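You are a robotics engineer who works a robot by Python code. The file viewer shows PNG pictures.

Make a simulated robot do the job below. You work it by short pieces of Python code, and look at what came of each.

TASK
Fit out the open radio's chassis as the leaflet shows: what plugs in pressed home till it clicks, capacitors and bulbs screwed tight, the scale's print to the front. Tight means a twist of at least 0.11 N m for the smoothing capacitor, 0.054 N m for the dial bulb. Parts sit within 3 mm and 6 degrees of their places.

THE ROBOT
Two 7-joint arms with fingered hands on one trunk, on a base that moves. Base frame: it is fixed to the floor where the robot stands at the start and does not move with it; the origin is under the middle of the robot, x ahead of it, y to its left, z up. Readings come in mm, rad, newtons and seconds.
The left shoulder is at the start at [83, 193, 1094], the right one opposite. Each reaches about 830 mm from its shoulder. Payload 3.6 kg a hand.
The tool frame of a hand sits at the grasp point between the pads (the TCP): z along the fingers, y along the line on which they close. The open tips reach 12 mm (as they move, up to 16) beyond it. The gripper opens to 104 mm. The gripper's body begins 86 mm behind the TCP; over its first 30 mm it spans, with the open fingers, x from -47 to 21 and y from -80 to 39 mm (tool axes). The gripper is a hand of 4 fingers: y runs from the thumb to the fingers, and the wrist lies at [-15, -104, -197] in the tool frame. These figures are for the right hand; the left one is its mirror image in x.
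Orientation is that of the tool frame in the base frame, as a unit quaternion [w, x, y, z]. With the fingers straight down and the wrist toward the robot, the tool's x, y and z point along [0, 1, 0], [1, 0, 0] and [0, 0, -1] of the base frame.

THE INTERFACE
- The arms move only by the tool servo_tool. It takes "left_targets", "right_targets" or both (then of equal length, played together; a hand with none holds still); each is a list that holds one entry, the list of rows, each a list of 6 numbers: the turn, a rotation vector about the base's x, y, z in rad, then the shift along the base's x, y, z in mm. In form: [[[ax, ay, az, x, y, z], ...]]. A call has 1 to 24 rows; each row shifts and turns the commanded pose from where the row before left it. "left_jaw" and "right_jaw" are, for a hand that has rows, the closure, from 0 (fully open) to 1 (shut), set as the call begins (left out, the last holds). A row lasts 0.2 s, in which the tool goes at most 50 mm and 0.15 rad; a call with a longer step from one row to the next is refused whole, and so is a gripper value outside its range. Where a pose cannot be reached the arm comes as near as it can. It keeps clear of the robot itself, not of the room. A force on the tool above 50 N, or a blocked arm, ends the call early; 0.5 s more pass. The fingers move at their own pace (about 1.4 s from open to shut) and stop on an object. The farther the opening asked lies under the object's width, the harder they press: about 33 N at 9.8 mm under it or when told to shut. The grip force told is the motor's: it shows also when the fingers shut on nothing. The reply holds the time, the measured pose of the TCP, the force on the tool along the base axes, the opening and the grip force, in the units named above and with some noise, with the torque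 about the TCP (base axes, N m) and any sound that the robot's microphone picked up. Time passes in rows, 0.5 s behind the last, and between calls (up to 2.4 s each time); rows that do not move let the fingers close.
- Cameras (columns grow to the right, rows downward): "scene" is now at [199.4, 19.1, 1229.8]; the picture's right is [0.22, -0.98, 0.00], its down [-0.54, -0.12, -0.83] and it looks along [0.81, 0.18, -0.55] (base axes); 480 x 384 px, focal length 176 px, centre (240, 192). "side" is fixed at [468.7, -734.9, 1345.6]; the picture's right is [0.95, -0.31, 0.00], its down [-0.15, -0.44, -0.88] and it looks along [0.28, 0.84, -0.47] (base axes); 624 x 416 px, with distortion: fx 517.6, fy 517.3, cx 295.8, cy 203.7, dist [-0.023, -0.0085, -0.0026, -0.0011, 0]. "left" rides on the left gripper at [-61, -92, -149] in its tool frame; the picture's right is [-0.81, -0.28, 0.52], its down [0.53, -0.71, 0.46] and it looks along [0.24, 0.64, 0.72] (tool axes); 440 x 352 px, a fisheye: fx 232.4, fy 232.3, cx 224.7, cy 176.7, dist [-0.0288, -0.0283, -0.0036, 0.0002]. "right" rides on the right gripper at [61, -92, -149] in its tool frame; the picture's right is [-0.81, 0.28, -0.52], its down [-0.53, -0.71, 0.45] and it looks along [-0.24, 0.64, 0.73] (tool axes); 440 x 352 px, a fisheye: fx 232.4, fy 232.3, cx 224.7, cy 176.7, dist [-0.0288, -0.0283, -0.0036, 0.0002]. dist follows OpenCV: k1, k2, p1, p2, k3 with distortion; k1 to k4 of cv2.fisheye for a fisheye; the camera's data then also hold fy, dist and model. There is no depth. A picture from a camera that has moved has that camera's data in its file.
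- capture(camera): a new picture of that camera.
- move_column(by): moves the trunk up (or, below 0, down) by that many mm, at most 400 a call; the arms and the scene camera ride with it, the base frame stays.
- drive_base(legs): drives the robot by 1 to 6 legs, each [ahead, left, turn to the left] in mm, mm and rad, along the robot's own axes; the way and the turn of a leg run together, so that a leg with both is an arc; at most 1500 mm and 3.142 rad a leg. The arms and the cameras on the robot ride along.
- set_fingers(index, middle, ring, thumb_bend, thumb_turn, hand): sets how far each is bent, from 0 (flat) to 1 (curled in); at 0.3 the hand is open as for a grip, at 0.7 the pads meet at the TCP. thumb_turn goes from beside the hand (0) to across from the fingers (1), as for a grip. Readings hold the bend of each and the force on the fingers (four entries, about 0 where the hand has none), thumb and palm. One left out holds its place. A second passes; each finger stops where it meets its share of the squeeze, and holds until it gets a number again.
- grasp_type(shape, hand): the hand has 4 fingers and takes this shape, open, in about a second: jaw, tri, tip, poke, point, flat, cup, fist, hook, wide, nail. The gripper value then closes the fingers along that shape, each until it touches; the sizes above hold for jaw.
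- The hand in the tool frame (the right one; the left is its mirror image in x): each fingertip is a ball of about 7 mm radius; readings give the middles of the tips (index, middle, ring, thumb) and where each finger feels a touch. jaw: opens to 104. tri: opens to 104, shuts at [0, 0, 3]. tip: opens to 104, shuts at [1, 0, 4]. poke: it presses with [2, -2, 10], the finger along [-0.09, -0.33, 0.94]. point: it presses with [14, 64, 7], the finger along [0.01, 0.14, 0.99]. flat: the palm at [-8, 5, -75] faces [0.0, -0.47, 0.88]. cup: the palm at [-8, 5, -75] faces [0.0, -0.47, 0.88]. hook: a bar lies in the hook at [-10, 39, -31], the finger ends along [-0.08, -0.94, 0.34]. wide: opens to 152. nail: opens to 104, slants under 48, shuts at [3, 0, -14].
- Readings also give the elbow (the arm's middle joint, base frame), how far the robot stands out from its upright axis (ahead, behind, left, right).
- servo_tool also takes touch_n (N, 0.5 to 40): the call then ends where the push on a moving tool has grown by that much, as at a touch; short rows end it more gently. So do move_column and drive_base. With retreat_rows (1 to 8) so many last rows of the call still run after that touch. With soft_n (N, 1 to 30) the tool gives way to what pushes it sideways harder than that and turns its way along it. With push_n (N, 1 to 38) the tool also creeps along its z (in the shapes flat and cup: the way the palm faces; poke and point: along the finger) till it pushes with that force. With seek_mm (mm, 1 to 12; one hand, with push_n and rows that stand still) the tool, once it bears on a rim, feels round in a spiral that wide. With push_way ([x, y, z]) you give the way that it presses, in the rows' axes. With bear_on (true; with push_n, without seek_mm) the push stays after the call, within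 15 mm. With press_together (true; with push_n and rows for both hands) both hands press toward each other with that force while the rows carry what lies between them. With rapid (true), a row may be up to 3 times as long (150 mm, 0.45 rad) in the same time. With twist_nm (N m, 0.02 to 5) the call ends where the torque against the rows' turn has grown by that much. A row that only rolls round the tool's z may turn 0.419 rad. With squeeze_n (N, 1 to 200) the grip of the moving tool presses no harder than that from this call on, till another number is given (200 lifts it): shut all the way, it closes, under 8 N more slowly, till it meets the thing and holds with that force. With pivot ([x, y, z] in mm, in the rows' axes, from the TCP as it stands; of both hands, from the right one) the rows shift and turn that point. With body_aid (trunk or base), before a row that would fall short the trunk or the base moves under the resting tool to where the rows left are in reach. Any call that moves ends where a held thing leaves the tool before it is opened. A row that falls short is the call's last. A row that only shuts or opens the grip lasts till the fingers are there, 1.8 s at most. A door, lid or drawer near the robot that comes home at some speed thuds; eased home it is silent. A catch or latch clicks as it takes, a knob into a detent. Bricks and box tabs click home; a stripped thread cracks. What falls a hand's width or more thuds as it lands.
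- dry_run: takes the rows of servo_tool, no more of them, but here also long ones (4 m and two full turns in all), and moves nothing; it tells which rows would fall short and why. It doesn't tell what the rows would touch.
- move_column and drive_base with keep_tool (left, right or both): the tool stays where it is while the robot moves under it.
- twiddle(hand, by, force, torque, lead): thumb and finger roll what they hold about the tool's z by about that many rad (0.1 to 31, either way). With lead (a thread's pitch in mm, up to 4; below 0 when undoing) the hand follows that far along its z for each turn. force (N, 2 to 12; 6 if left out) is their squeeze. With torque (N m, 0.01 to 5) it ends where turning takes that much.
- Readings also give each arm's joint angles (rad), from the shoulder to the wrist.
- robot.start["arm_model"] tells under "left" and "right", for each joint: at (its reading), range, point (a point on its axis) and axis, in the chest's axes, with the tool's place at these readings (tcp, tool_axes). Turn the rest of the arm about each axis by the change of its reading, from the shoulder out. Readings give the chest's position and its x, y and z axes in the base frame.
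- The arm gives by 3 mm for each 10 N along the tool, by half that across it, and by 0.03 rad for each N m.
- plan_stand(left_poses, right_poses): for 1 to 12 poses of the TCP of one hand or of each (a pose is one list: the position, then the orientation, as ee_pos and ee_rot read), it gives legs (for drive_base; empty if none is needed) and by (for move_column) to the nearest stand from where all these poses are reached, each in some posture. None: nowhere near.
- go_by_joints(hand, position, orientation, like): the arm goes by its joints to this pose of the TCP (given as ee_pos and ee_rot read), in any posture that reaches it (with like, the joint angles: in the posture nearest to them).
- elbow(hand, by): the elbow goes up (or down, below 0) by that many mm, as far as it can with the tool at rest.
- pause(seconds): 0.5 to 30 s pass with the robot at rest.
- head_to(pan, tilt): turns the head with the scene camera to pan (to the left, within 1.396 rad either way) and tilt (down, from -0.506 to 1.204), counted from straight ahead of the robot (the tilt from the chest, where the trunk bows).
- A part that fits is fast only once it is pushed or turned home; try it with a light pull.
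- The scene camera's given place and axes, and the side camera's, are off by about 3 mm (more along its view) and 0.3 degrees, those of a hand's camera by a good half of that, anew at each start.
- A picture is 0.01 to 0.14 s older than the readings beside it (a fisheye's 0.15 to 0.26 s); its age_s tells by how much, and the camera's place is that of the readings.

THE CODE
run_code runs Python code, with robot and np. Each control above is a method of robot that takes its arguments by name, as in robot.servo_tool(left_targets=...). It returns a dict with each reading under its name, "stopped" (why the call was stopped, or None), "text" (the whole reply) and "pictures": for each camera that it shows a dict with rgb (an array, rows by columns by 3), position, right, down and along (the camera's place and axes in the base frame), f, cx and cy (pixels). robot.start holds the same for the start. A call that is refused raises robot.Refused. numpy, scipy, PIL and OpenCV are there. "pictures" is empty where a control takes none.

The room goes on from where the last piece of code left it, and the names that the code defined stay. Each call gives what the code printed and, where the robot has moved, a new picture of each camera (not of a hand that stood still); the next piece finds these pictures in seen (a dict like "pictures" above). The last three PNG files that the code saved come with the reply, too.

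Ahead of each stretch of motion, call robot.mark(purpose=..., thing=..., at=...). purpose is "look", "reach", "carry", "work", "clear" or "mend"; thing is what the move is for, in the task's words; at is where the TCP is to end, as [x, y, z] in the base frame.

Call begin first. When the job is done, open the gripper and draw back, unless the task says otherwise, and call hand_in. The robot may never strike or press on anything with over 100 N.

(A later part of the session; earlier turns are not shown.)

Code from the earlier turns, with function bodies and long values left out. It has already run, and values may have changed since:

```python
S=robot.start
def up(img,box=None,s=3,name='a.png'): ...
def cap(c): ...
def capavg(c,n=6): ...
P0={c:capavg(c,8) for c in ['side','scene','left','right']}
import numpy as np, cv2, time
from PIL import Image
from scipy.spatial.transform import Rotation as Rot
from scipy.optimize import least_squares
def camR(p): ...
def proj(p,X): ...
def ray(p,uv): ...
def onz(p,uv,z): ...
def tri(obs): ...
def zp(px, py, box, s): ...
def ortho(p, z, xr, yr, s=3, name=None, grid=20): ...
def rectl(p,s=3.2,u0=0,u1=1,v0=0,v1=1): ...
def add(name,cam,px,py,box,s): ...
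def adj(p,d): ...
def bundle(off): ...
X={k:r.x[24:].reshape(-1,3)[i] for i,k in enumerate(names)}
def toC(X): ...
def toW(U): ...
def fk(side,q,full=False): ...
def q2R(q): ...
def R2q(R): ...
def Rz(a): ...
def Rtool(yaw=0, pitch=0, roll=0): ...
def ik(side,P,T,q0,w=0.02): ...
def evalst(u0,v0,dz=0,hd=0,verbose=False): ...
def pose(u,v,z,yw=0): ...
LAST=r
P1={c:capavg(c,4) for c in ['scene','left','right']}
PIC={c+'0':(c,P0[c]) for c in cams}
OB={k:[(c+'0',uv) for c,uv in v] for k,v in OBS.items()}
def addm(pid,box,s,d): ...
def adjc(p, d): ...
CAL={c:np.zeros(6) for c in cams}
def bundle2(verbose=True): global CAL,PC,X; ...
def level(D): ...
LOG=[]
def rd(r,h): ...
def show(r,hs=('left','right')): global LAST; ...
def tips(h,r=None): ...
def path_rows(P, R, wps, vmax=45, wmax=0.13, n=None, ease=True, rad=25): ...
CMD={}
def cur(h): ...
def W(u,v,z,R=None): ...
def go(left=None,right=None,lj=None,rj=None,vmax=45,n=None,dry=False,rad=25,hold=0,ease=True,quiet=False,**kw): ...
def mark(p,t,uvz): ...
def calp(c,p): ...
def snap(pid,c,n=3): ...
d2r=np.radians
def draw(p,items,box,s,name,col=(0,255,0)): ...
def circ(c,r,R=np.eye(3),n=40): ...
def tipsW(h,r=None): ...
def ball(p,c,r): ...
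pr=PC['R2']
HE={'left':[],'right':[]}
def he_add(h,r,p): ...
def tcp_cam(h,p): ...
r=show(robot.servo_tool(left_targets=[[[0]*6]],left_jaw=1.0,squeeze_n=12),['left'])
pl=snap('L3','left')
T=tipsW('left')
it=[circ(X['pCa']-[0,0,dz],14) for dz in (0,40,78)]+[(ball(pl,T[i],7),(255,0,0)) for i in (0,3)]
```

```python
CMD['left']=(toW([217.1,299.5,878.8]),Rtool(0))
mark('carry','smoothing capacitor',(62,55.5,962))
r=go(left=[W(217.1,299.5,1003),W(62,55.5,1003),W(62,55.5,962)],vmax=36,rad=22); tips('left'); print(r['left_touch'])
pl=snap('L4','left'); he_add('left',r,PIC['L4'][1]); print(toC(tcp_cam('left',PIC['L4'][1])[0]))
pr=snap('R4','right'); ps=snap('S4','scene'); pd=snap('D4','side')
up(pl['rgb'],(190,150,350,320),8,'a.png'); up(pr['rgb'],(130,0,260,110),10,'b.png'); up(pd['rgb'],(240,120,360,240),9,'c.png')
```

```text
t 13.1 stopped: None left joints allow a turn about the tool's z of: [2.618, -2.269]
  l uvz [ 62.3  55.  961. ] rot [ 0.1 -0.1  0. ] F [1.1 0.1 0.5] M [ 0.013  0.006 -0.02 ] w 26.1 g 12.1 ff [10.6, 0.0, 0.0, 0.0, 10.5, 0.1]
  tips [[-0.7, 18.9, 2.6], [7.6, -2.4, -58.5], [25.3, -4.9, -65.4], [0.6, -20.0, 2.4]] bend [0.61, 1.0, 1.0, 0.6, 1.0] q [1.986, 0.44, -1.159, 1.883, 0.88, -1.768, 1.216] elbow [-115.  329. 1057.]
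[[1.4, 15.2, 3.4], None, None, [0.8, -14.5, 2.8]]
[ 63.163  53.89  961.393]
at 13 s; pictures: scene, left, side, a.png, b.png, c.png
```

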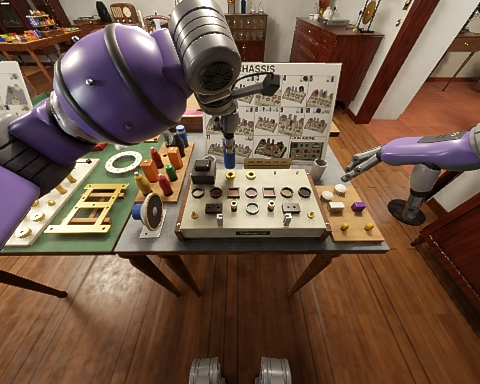

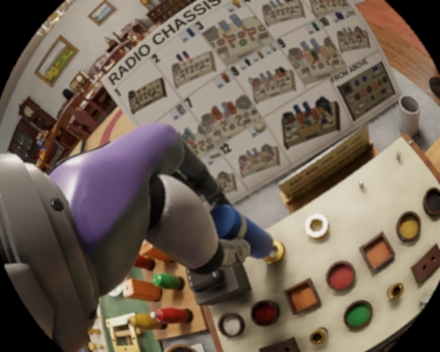

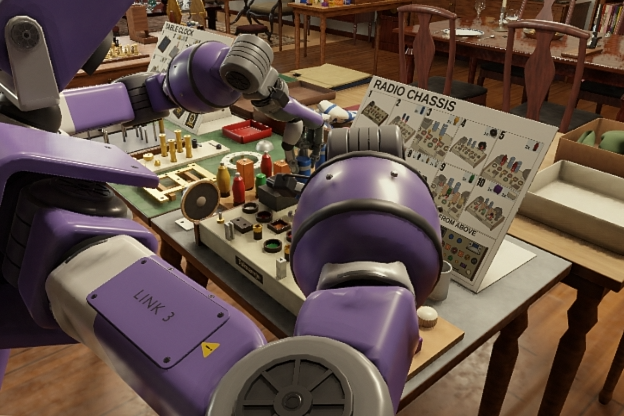

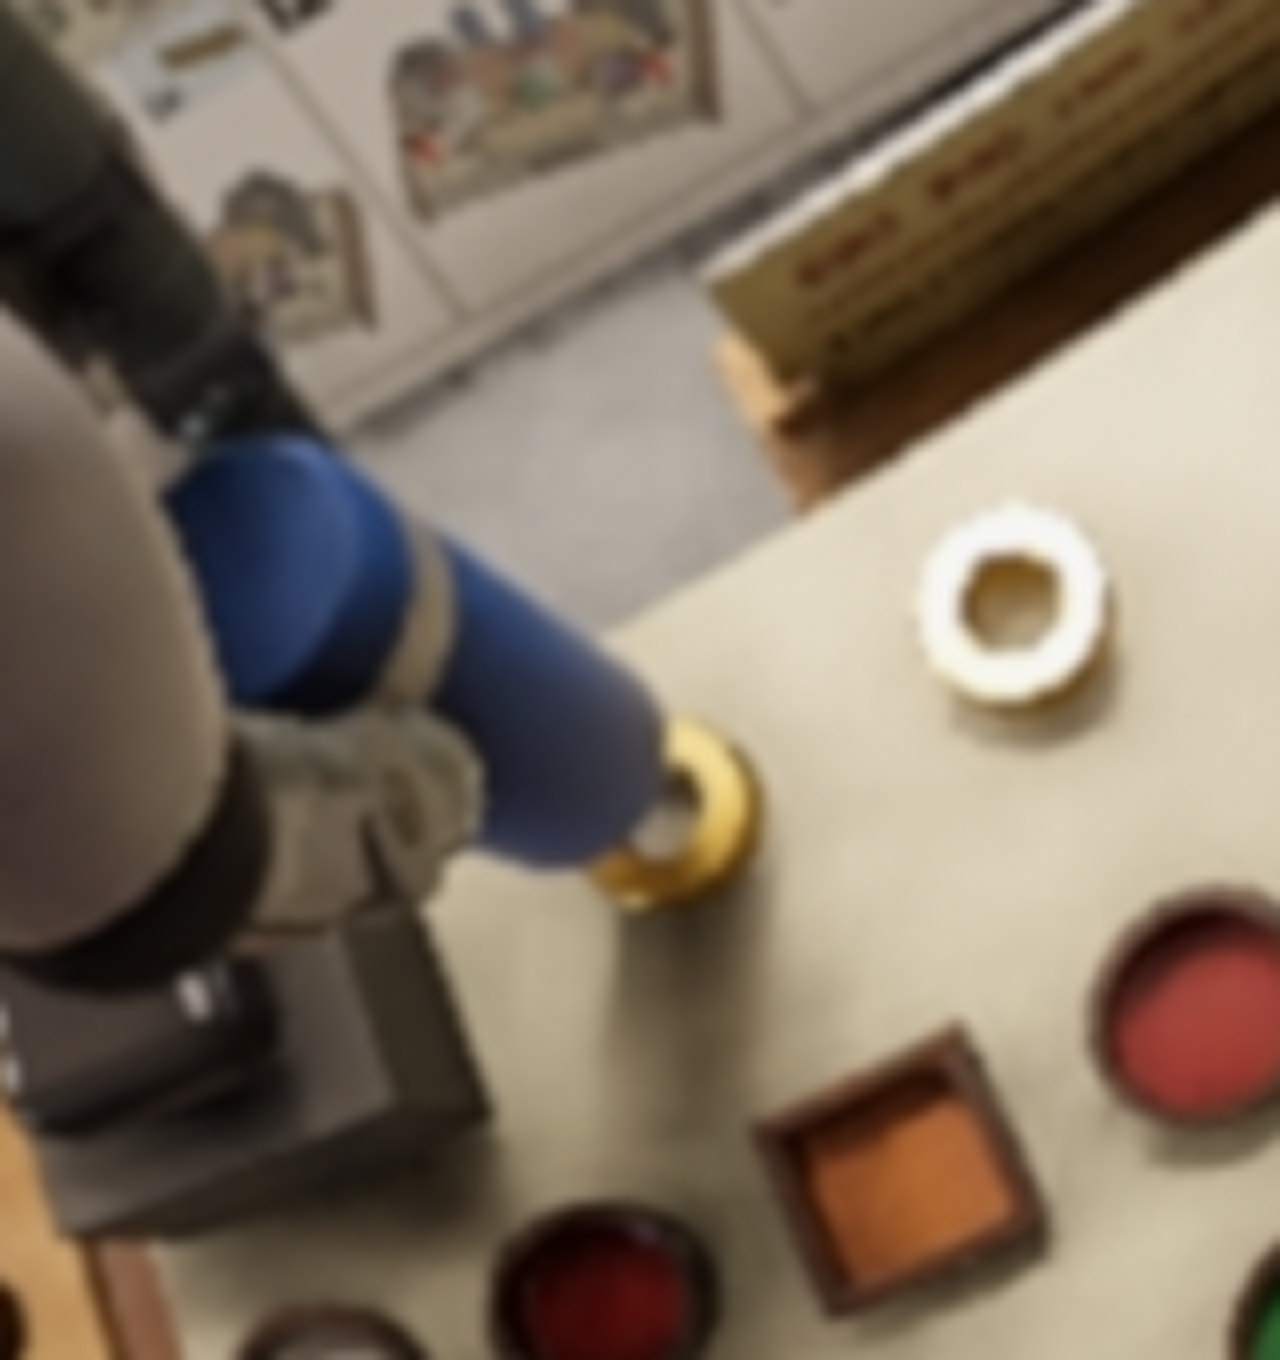

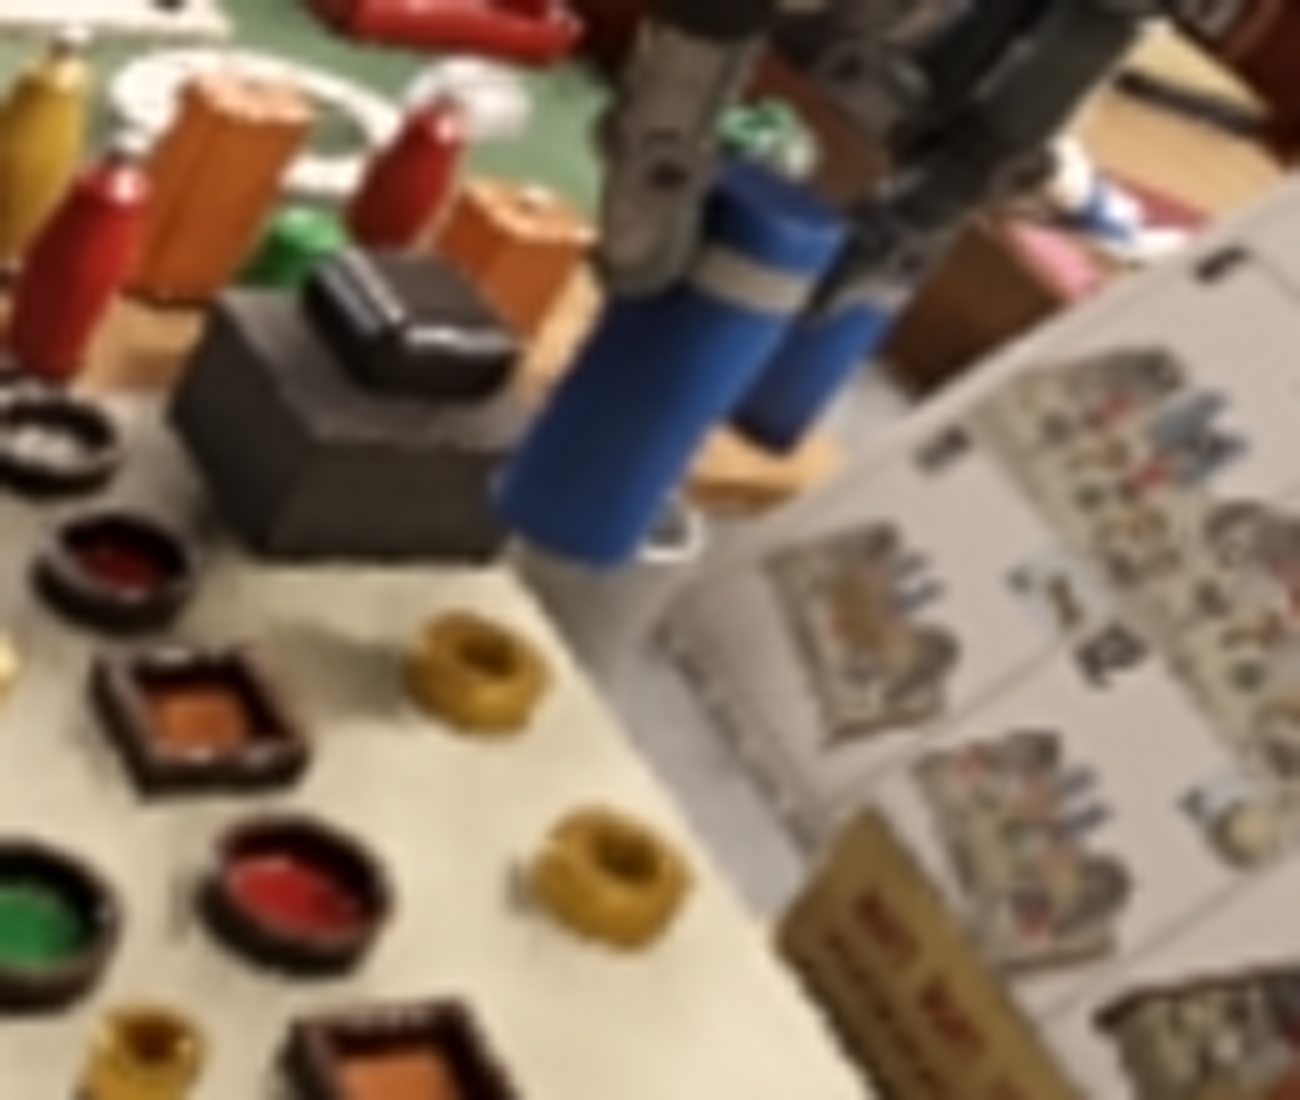

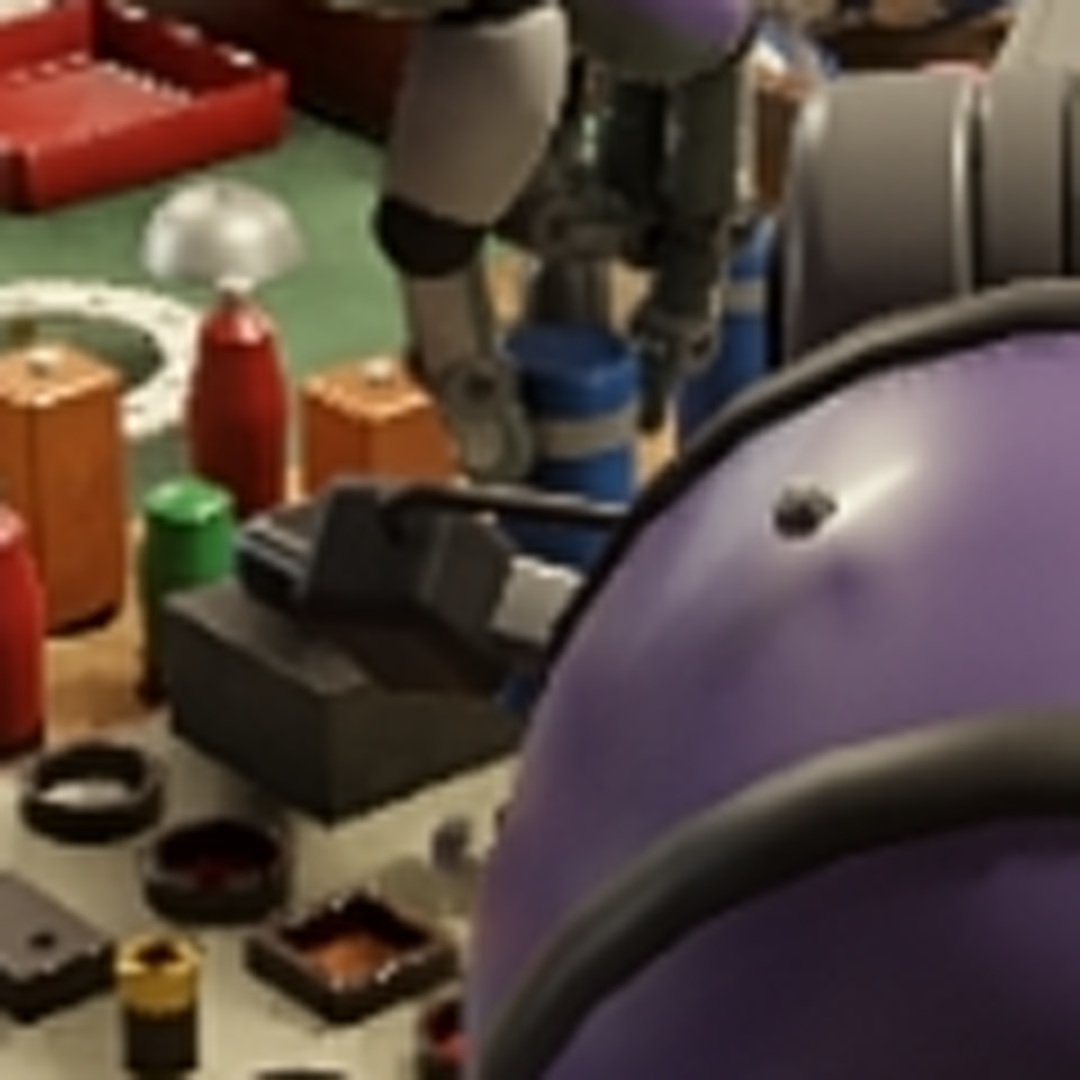

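```python
lib3=r'''
from scipy.ndimage import map_coordinates, gaussian_filter1d
def lin(img): return (img.astype(np.float32)/255.)**1.5
def edge_search(p,pts,k=2.5,chan=None):
    uv=proj(p,pts); t=np.gradient(uv,axis=0); t/=np.linalg.norm(t,axis=1,keepdims=True)+1e-9; n=np.stack([-t[:,1],t[:,0]],1)
    s=np.arange(-k-1,k+1.01,0.125); img=p.setdefault('_l',None)
    if img is None: img=p['_l']=cv2.resize(lin(p['rgb']),None,fx=4,fy=4,interpolation=cv2.INTER_CUBIC)
    Q=uv[:,None,:]+s[None,:,None]*n[:,None,:]
    prof=0
    for o in (-.6,0,.6):
        QQ=(Q+o*t[:,None,:]+0.5)*4-0.5
        prof=prof+np.stack([map_coordinates(img[...,c],[QQ[...,1],QQ[...,0]],order=1,mode='nearest') for c in range(3)],-1)/3
    g=gaussian_filter1d(prof,3,axis=1,order=1)*8
    g=np.linalg.norm(g,axis=2)
    gw=g*np.exp(-0.5*(s/(k*1.2))**2); gw[:,np.abs(s)>k]=0
    i=gw.argmax(1); ii=np.arange(len(i))
    for _ in range(6):
        i=np.clip(i,1,len(s)-2); i=i+(g[ii,i+1]>g[ii,i])*1-(g[ii,i-1]>g[ii,i])*1
    i=np.clip(i,1,len(s)-2)
    H,Wd=p['rgb'].shape[:2]
    ok=(np.abs(s[i])<k)&(g[ii,i]>0.012)&(uv[:,0]>2)&(uv[:,0]<Wd-3)&(uv[:,1]>2)&(uv[:,1]<H-3)
    return uv+s[i][:,None]*n,n,ok*np.clip(g[ii,i]/0.05,0,1)
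def efit(model,x0,sig,ks=(2.5,1.8,1.3),pri=None,show_=True):
    # model(x) -> list of (camera, polyline); sig: prior sigmas about x0
    x0=np.array(x0,float); x=x0.copy(); sig=np.array(sig,float)
    for k in ks:
        E=[edge_search(p,c,k) for p,c in model(x)]
        def res(y):
            xx=x0+y*sig
            r=[(((proj(p,c)-e)*n).sum(1)*w)/0.3 for (p,c),(e,n,w) in zip(model(xx),E)]
            return np.concatenate(r+[y*2]+([pri(xx)] if pri else []))
        r=least_squares(res,(x-x0)/sig,loss='soft_l1'); x=x0+r.x*sig
    sd=np.sqrt(np.diag(np.linalg.inv(r.jac.T@r.jac)))*sig*2
    if show_: print('fit',x.round(2),'sd',sd.round(2),'medres',np.median(np.abs(r.fun))*0.3)
    efit.E=E
    return x
def axisR(a,b): return Rot.from_rotvec([-b,a,0]).as_matrix()   # lean of the top toward +u (a), +v (b), chassis frame
def CW(pts): return toW(np.array(pts,float))
def camC(p): return toC(p['position'])
def sil(p,c,R,prof,side,n=12):
    # silhouette of a body of revolution; c centre (chassis frame), prof list of (h,r); side +-1
    prof=np.array(prof,float); h=np.linspace(prof[0,0],prof[-1,0],n); o=np.argsort(prof[:,0]); f=lambda x:np.interp(x,prof[o,0],prof[o,1])
    r=f(h); dr=(f(np.clip(h+.5,h.min(),h.max()))-f(np.clip(h-.5,h.min(),h.max())))/(np.clip(h+.5,h.min(),h.max())-np.clip(h-.5,h.min(),h.max()))
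    e=R.T@(camC(p)-c); D=np.hypot(e[0],e[1]); a0=np.arctan2(e[1],e[0])
    a=a0+side*np.arccos(np.clip((r+dr*(e[2]-h))/D,-1,1))
    return CW(c+np.stack([r*np.cos(a),r*np.sin(a),h],1)@R.T)
def arc(p,c,R,h,r,a1=-180,a2=180,n=24):
    # angles counted from the direction toward the camera
    e=R.T@(camC(p)-c); a=np.arctan2(e[1],e[0])+np.radians(np.linspace(a1,a2,n))
    return CW(c+np.stack([r*np.cos(a),r*np.sin(a),0*a+h],1)@R.T)
I3=np.eye(3)
def over(p,curves,box,s,name=None,col=(0,255,0)): return draw(p,[c for q,c in curves if q is p or q['rgb'] is p['rgb']],box,s,name,col)
def boxat(p,uvz,w,h=None):
    h=h or w; c=proj(p,toW(uvz))[0]; H,Wd=p['rgb'].shape[:2]
    x0=int(np.clip(c[0]-w/2,0,Wd-w)); y0=int(np.clip(c[1]-h/2,0,H-h)); return (x0,y0,x0+w,y0+h)
def hcat(ims,name):
    H=max(i.shape[0] for i in ims); Image.fromarray(np.hstack([np.pad(i,((0,H-i.shape[0]),(0,6),(0,0))) for i in ims])).save(name)
'''
open('lib3.py','w').write(lib3); exec(lib3)
row=np.array([X[k] for k in ['vW','vR1','if1','vR2','if2','vY','vB']]); O=row.mean(0); d=np.linalg.svd(row[:,:2]-O[:2])[2][0]; d*=np.sign(d[1])
TH=np.arctan2(-d[0],d[1]); print(O,np.degrees(TH))
for k in ['cap1','cap2','vG','b1','b2','h1','h2','h3','h4','pin1','pin2','shL','shR','gdL','gdR']: print(k,toC(X[k]).round(1))
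pl=PC['L4']; pr=PC['R4']
SK=dict(vW=(0,138),vR1=(0,92),vR2=(0,0),vY=(0,-92),vB=(0,-138),vG=(-50,0))
def sock(p): 
    return [(p,arc(p,np.array([*c,862.7]),I3,0,r)) for c in SK.values() for r in (13.5,16)]+[(p,arc(p,np.array([64,v,865.2]),I3,0,r)) for v in (57,-2) for r in (6.5,13)]+[(p,CW([[a,v+b,862.7] for a,b in [(-16,-16),(-16,16),(16,16),(16,-16),(-16,-16)]])) for v in (46,-46)]
over(pl,sock(pl),(210,190,440,345),6,'a.png'); over(pr,sock(pr),(110,30,230,180),8,'b.png');
```

```text
[715.119  16.785 862.686] 21.63000063387275
cap1 [ 64.4  56.5 865. ]
cap2 [ 63.9  -2.2 865.6]
vG [-50.2   0.1 862.7]
b1 [-49.7  43.9 879.4]
b2 [-49.7 -43.9 879.8]
h1 [-51.9 102.7 866.9]
h2 [-52.1  80.8 867.4]
h3 [-51.7 -85.5 867.4]
h4 [-51.5 -99.5 866.9]
pin1 [ 76.7 -71.8 865.5]
pin2 [  76.6 -136.5  865.1]
shL [-70.1 135.5 874.4]
shR [ -68.8 -135.5  871.6]
gdL [-89.9  73.2 885.9]
gdR [-89.6 -74.3 885.8]
at 13 s; pictures: a.png, b.png
```

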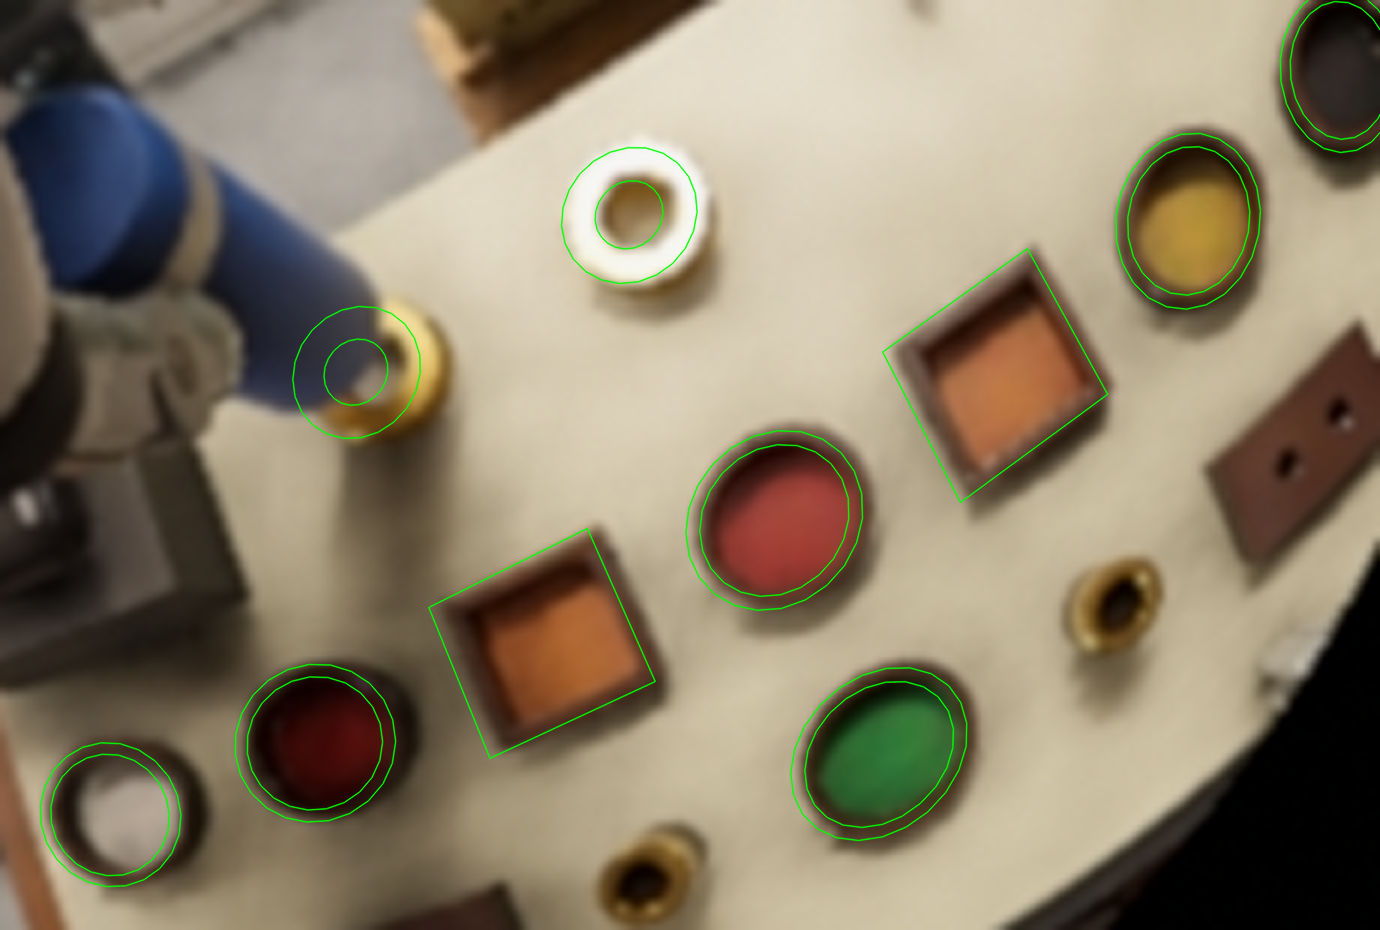

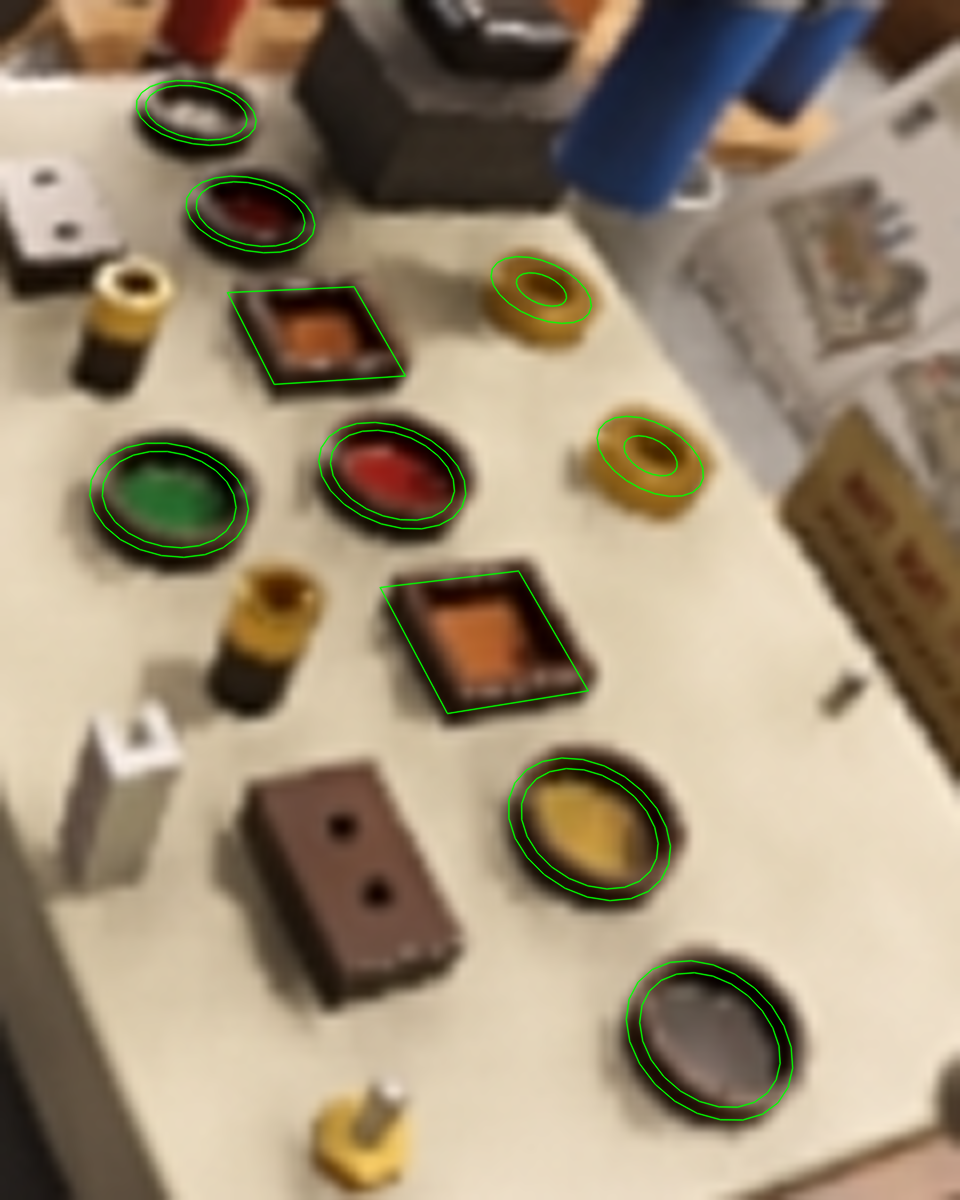

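```python
print(PIC['R2'][1]['position'],PIC['R4'][1]['position'],Rot.from_matrix(camR(PIC['R2'][1])@camR(PIC['R4'][1]).T).as_rotvec())
GEO=dict(ro=16.3,zt=862.7,zb=852.5,rc=13.,zc=865.2,sq=16.3,cu=64.2,c1=56.7,c2=-2.1)
def cylsil(p,u,v,r,z0,z1,n=10): 
    c=np.array([u,v,0.]); return [(p,arc(p,c,I3,z1,r,95,265,n)),(p,arc(p,c,I3,z0,r,-80,80,n))]
def seg(a,b,n=6,m=0.15): return CW(np.array(a,float)+np.linspace(m,1-m,n)[:,None]*(np.array(b,float)-np.array(a,float)))
def boxsil(p,u,v,hu,hv,z0,z1):
    e=camC(p); out=[]
    for s in (-1,1):
        z=z0 if s*(e[0]-u)>hu else z1; out.append((p,seg((u+s*hu,v-hv,z),(u+s*hu,v+hv,z))))
        z=z0 if s*(e[1]-v)>hv else z1; out.append((p,seg((u-hu,v+s*hv,z),(u+hu,v+s*hv,z))))
    return out
def chassis(p,g,use):
    out=[]
    for k in use:
        if k in SK: out+=cylsil(p,*SK[k],g['ro'],g['zb'],g['zt'])
        elif k in('if1','if2'): out+=boxsil(p,0,46 if k=='if1' else -46,g['sq'],g['sq'],g['zb'],g['zt'])
        elif k in('cap1','cap2'): out+=cylsil(p,g['cu'],g['c'+k[-1]],g['rc'],g['zb'],g['zc'])
    return out
ALL=['vW','vR1','vR2','vY','vB','vG','if1','if2','cap1','cap2']
USE={'L4':[k for k in ALL if k not in('cap1','vB')],'R4':ALL,'right1':ALL,'left1':[k for k in ALL if k not in('vB','vY')],'side0':ALL,'scene1':ALL,'right0':ALL,'left0':ALL}
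gk=list(GEO)
def m(x):
    g=dict(zip(gk,x[:len(gk)])); out=[]
    for j,(pid,use) in enumerate(USE.items()):
        p=PC[pid]; 
        if p.get('_l') is None: edge_search(p,CW([[0,0,860],[1,1,860]]))
        out+=chassis(adjc(p,x[len(gk)+6*j:][:6]),g,use)
    return out
t=time.time()
x=efit(m,list(GEO.values())+[0]*6*len(USE),[1,1,2,1,2,1,1,1,1]+[1,1,1,.003,.003,.003]*len(USE),show_=False); print(time.time()-t)
G2=dict(zip(gk,x[:len(gk)].round(2))); print(G2); print((x[len(gk):].reshape(-1,6)*[1,1,1,57,57,57]).round(2))
cv_=m(x)
over(adjc(PC['L4'],x[len(gk):][:6]),cv_,(210,190,440,345),6,'a.png'); over(adjc(PC['R4'],x[len(gk)+6:][:6]),cv_,(110,30,230,180),8,'b.png');
```

```text
[ 619.4 -266.5 1100.5] [ 619.7 -266.2 1100.8] [-0.001  0.     0.001]
75.68645429611206
{'ro': np.float64(16.03), 'zt': np.float64(864.02), 'zb': np.float64(855.82), 'rc': np.float64(13.55), 'zc': np.float64(865.31), 'sq': np.float64(15.75), 'cu': np.float64(64.41), 'c1': np.float64(56.06), 'c2': np.float64(-2.13)}
[[-1.97  0.   -0.53  0.02  0.03 -0.09]
 [-1.79  1.71  0.11 -0.01  0.04 -0.28]
 [-0.33  0.22  0.36  0.03  0.03 -0.03]
 [ 0.35 -0.72  0.62 -0.21  0.03 -0.19]
 [-0.11 -0.02  1.89 -0.04 -0.02 -0.13]
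 [ 0.23  0.05 -0.16 -0.12  0.02 -0.19]
 [-0.04 -0.15 -0.07 -0.05  0.   -0.05]
 [ 0.29 -0.35 -0.04 -0.04  0.02 -0.07]]
at 13 s; pictures: a.png, b.png
```

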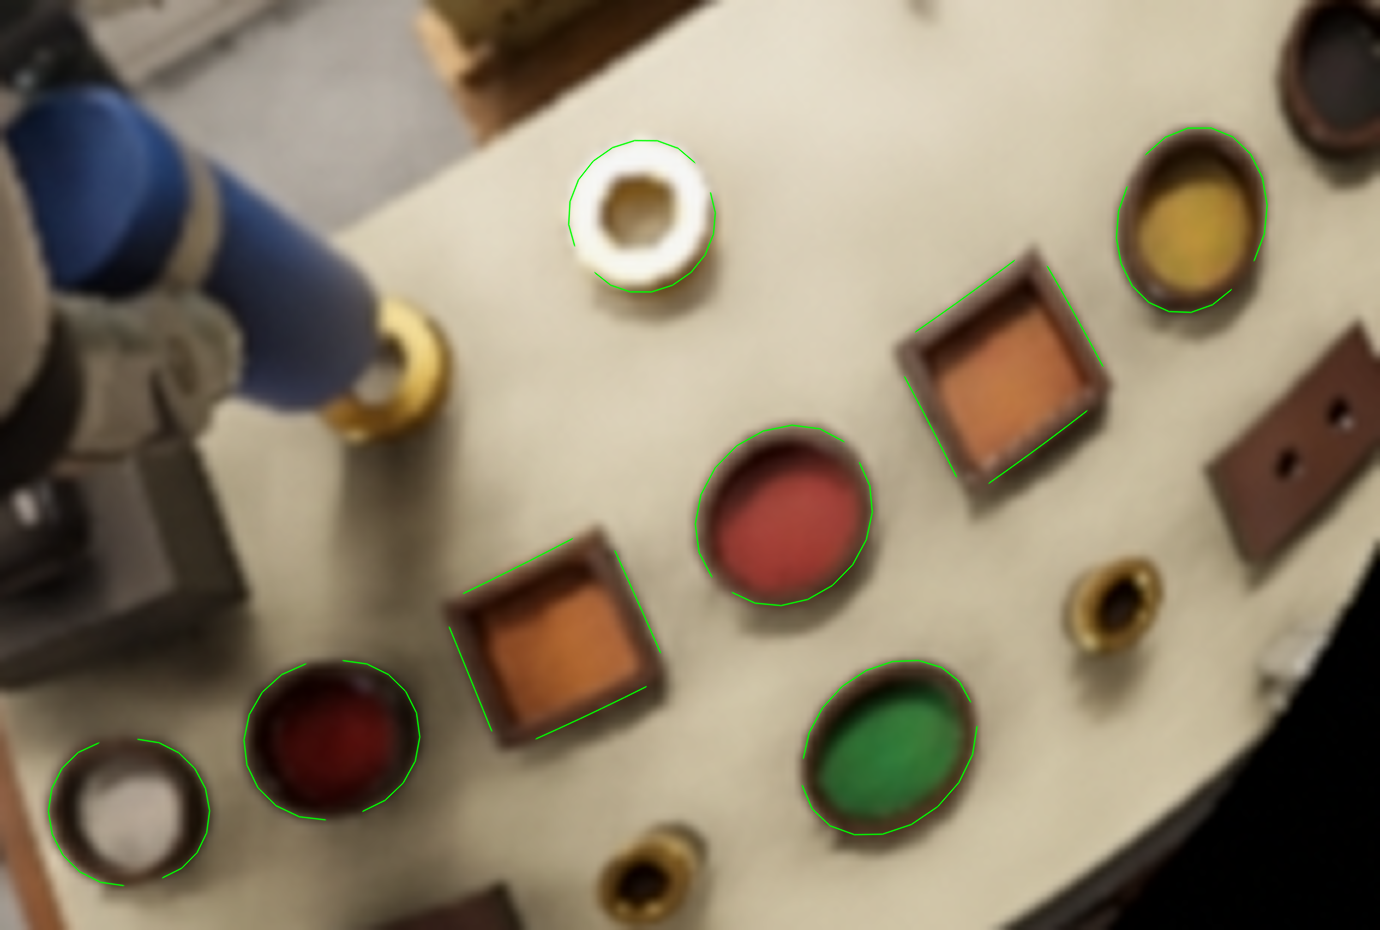

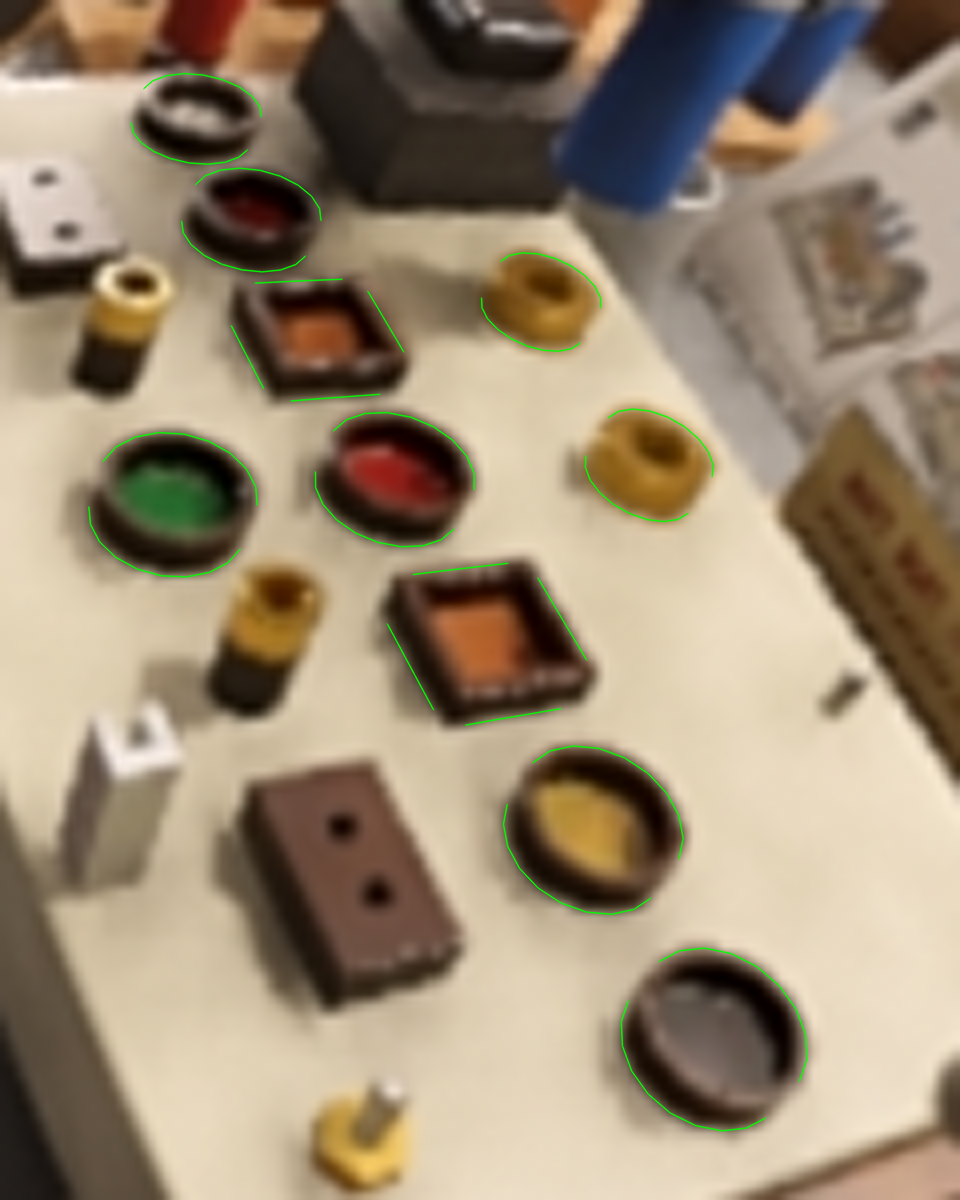

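```python
GEO={k:float(v) for k,v in G2.items()}; GEO['c1']=56.4
def reg(pid,use,extra=None,sig=(1.5,1.5,1.5,.003,.003,.003)):
    p=adjc(PIC[pid][1],CAL[PIC[pid][0]]); edge_search(p,CW([[0,0,860],[1,1,860]]))
    def m(x):
        q=adjc(p,x); return chassis(q,GEO,use)+(extra(q) if extra else [])
    x=efit(m,np.zeros(6),sig,show_=False); PC[pid]=adjc(p,x)
    print('reg',pid,(x*[1,1,1,57,57,57]).round(2)); return PC[pid]
pl=reg('L4',USE['L4']); pr=reg('R4',ALL); ps=reg('S4',[k for k in ALL if k!='cap1'])
def mcap(x,L=78):
    c=x[:3]; R=axisR(x[3],x[4]); r=x[5]
    return [(pl,sil(pl,c,R,[(2,r),(72,r)],-1)),(pl,sil(pl,c,R,[(2,r),(72,r)],1)),(pl,arc(pl,c,R,0,r,-80,80,12)),
            (pr,sil(pr,c,R,[(2,r),(50,r)],1)),(pr,sil(pr,c,R,[(2,r),(50,r)],-1)),(pr,arc(pr,c,R,0,r,-80,80,12))]
x0=[64,55.5,893,0,0,14]
hcat([over(pl,mcap(np.array(x0)),boxat(pl,(64,56,920),90),8),over(pr,mcap(np.array(x0)),boxat(pr,(64,56,920),90),8)],'a.png')
print(toC(rd(LAST,'left')[0]),toC(tcp_cam('left',PIC['L4'][1])[0]))
```

```text
reg L4 [-2.09  0.08 -0.56  0.01  0.03 -0.06]
reg R4 [-1.99  1.9   0.27 -0.04  0.01 -0.29]
reg S4 [ 0.14 -0.25 -0.07 -0.06  0.03 -0.19]
[ 64.577  54.661 961.   ] [ 65.468  53.575 961.393]
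at 13 s; pictures: a.png
```

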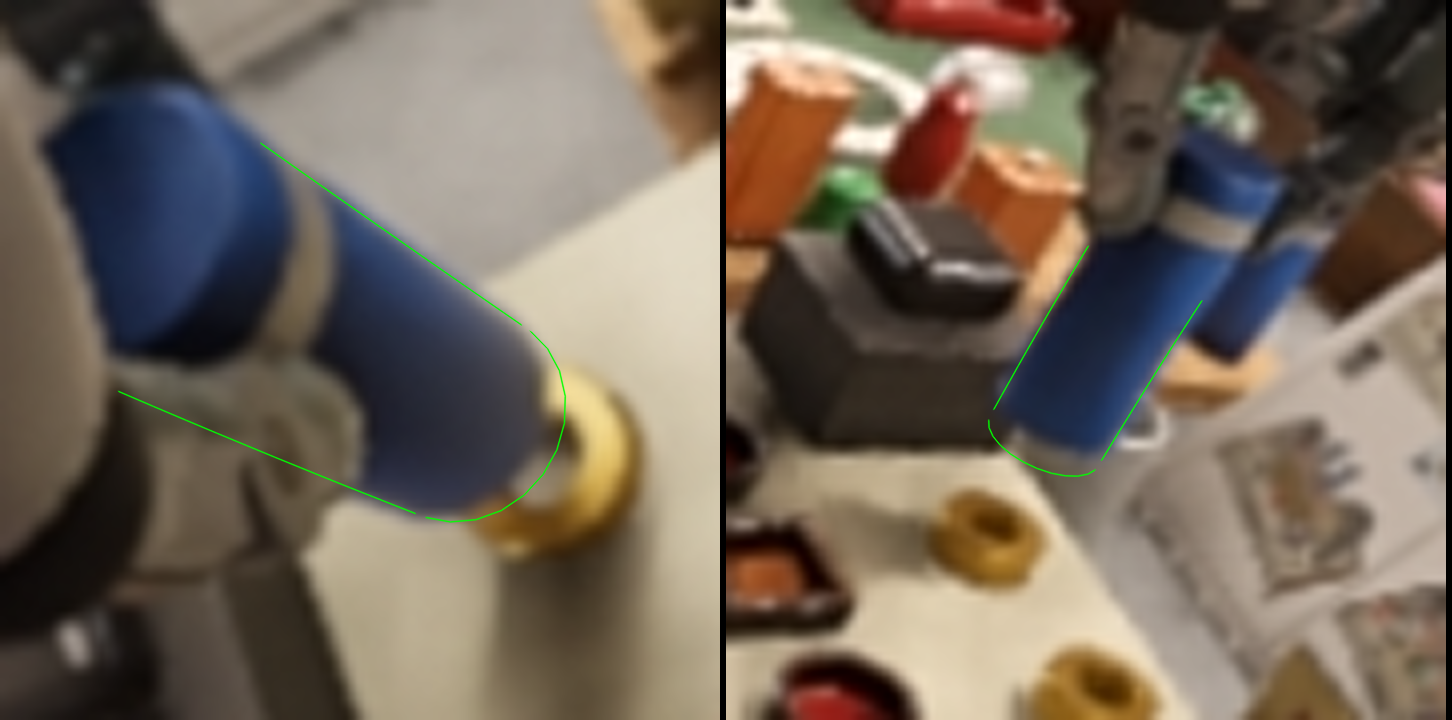

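```python
def mcap(x):
    c=x[:3]; R=axisR(x[3],x[4]); r=x[5]
    return [(pl,sil(pl,c,R,[(2,r),(45,r)],-1)),(pl,sil(pl,c,R,[(1,r),(10,r)],1,5)),(pl,arc(pl,c,R,0,r,-80,80,12)),
            (pr,sil(pr,c,R,[(2,r),(42,r)],1)),(pr,sil(pr,c,R,[(2,r),(42,r)],-1)),(pr,arc(pr,c,R,0,r,-80,80,12))]
x=efit(mcap,[64,55.5,899,0,0,14.3],[3,3,3,.02,.02,1])
print('lean deg',np.degrees(x[3:5]))
hcat([over(pl,mcap(x),boxat(pl,(64,56,920),90),8),over(pr,mcap(x),boxat(pr,(64,56,920),90),8)],'a.png')
```

```text
fit [ 63.82  56.12 899.88   0.01  -0.    14.52] sd [0.48 0.39 0.68 0.02 0.02 0.2 ] medres 0.16762614990689687
lean deg [ 0.402 -0.278]
at 13 s; pictures: a.png
```

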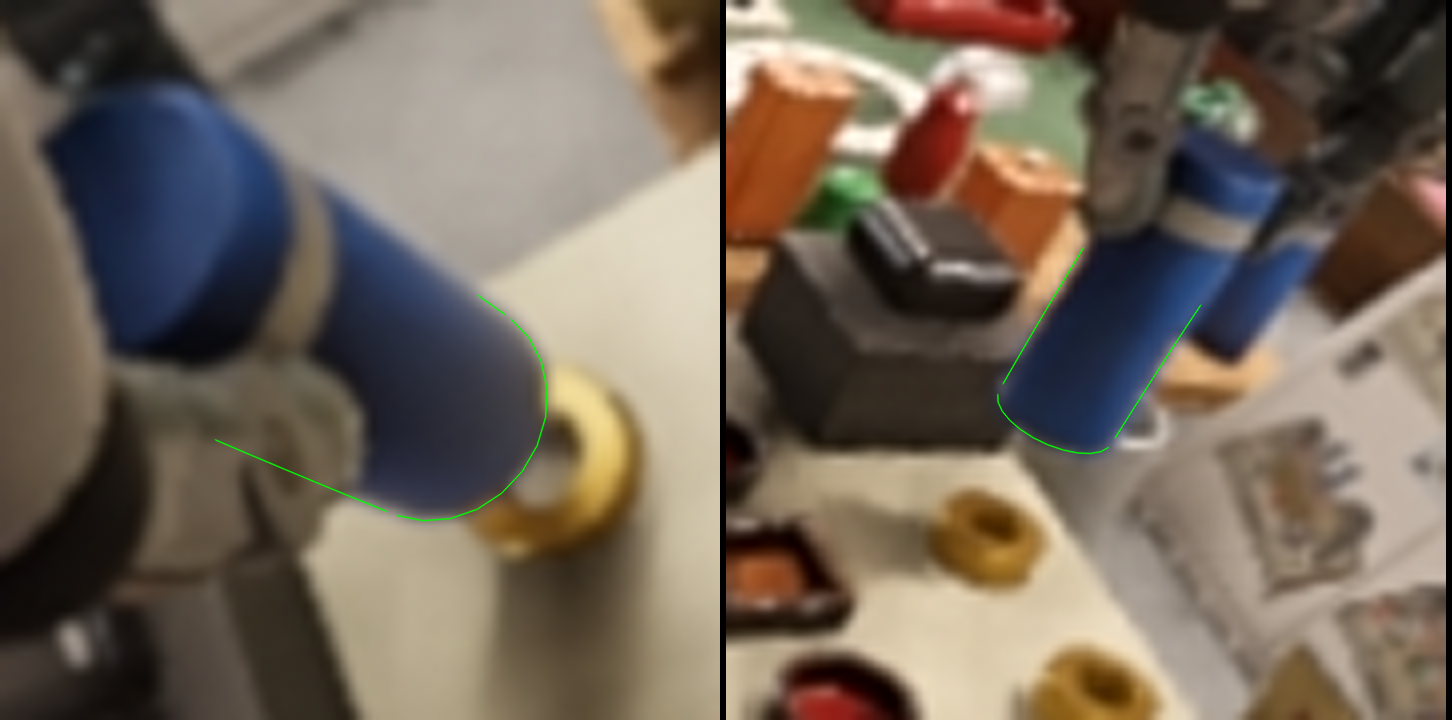

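```python
def mcap(x):
    c=x[:3]; R=axisR(x[3],x[4]); r=x[5]
    return [(pl,sil(pl,c,R,[(2,r),(48,r)],1)),(pl,sil(pl,c,R,[(1,r),(9,r)],-1,5)),(pl,arc(pl,c,R,0,r,-80,80,12)),
            (pr,sil(pr,c,R,[(2,r),(42,r)],1)),(pr,sil(pr,c,R,[(2,r),(42,r)],-1)),(pr,arc(pr,c,R,0,r,-80,80,12))]
x=efit(mcap,[64,55.5,899,0,0,14.3],[3,3,3,.02,.02,1])
print('lean deg',np.degrees(x[3:5]))
ps=PC['S4']; c=x[:3]; R=axisR(x[3],x[4])
hcat([over(pl,mcap(x),boxat(pl,(64,56,920),90),8),draw(ps,[sil(ps,c,R,[(0,14),(70,14)],1),sil(ps,c,R,[(0,14),(70,14)],-1),arc(ps,c,R,0,14,-90,90)],boxat(ps,(64,56,920),60),12,None)],'a.png')
```

```text
fit [ 63.68  56.01 899.84   0.01  -0.01  14.41] sd [0.47 0.37 0.64 0.02 0.01 0.19] medres 0.09649007070880176
lean deg [ 0.612 -0.424]
at 13 s; pictures: a.png
```

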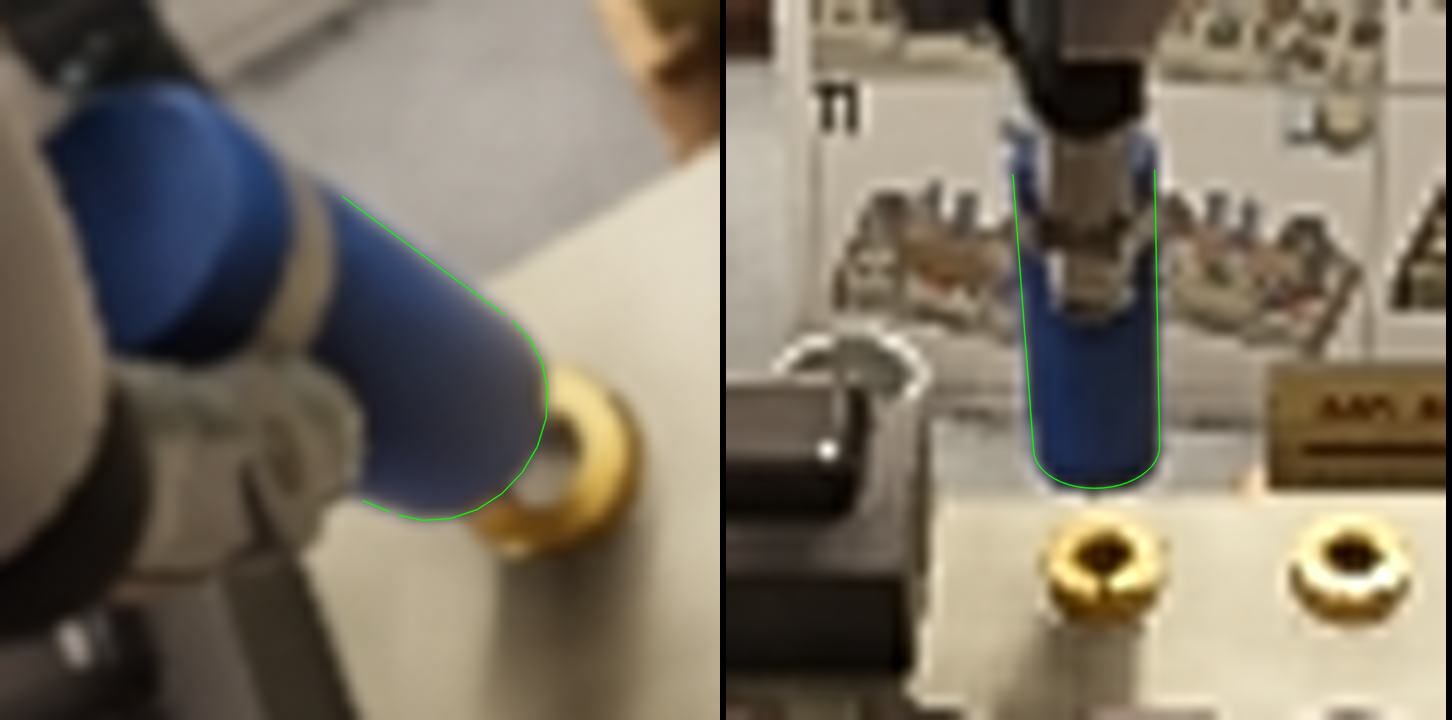

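```python
def rows_c(rs):
    out=[]
    for r in rs:
        r=list(r); 
        if len(r)==3: r=[0,0,0]+r
        out.append([float(a) for a in np.r_[Rz(TH)@np.array(r[:3],float),Rz(TH)@np.array(r[3:],float)]])
    return out
def rel(h,rs,jaw=None,**kw):
    a={h+'_targets':[rows_c(rs)]}
    if jaw is not None: a[h+'_jaw']=float(jaw)
    r=robot.servo_tool(**a,**kw); CMD.pop(h,None); show(r,[h])
    if h+'_mean force' in r: print('   meanF',(Rz(-TH)@r[h+'_mean force']).round(2))
    return r
mark('carry','smoothing capacitor',(65.3,55,930))
r=rel('left',[(.35,.2,-5),(.35,.2,-5),(0,0,-5),(0,0,-4)]+[(0,0,-1.5)]*11,touch_n=2.5)
tips('left'); print(r['left_touch'])
pl=snap('L5','left'); pr=snap('R5','right')
hcat([over(pl,[],boxat(pl,(64,56,900),90),8),over(pr,[],boxat(pr,(64,56,900),70),10)],'a.png')
```

```text
t 15.4 stopped: stopped in row 9 (left hand): the force on the tool changed by as much as was asked; the commanded pose now lies on the row's line, as far along as the tool got left joints allow a turn about the tool's z of: [2.793, -2.443] | stopped in row 9 (left hand): the force on the tool changed by as much as was asked; the commanded pose now lies on the row's line, as far along as the tool got
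  l uvz [ 65.5  54.3 935.9] rot [ 0.   0.  -0.3] F [-0.  -0.3 -0.7] M [ 0.    0.   -0.01] w 26.6 g 11.6 ff [10.4, 0.1, 0.0, 0.0, 10.6, 0.0]
  tips [[-0.9, 18.6, 2.8], [7.7, -1.9, -59.6], [24.5, -4.3, -66.5], [1.0, -21.8, 3.5]] bend [0.62, 1.0, 1.0, 0.61, 1.0] q [1.946, 0.456, -1.197, 1.895, 0.841, -1.724, 1.234] elbow [-117.  335. 1046.]
[[-0.8, 14.6, 2.8], None, None, [1.1, -16.5, 3.2]]
at 15 s; pictures: scene, left, side, a.png
```

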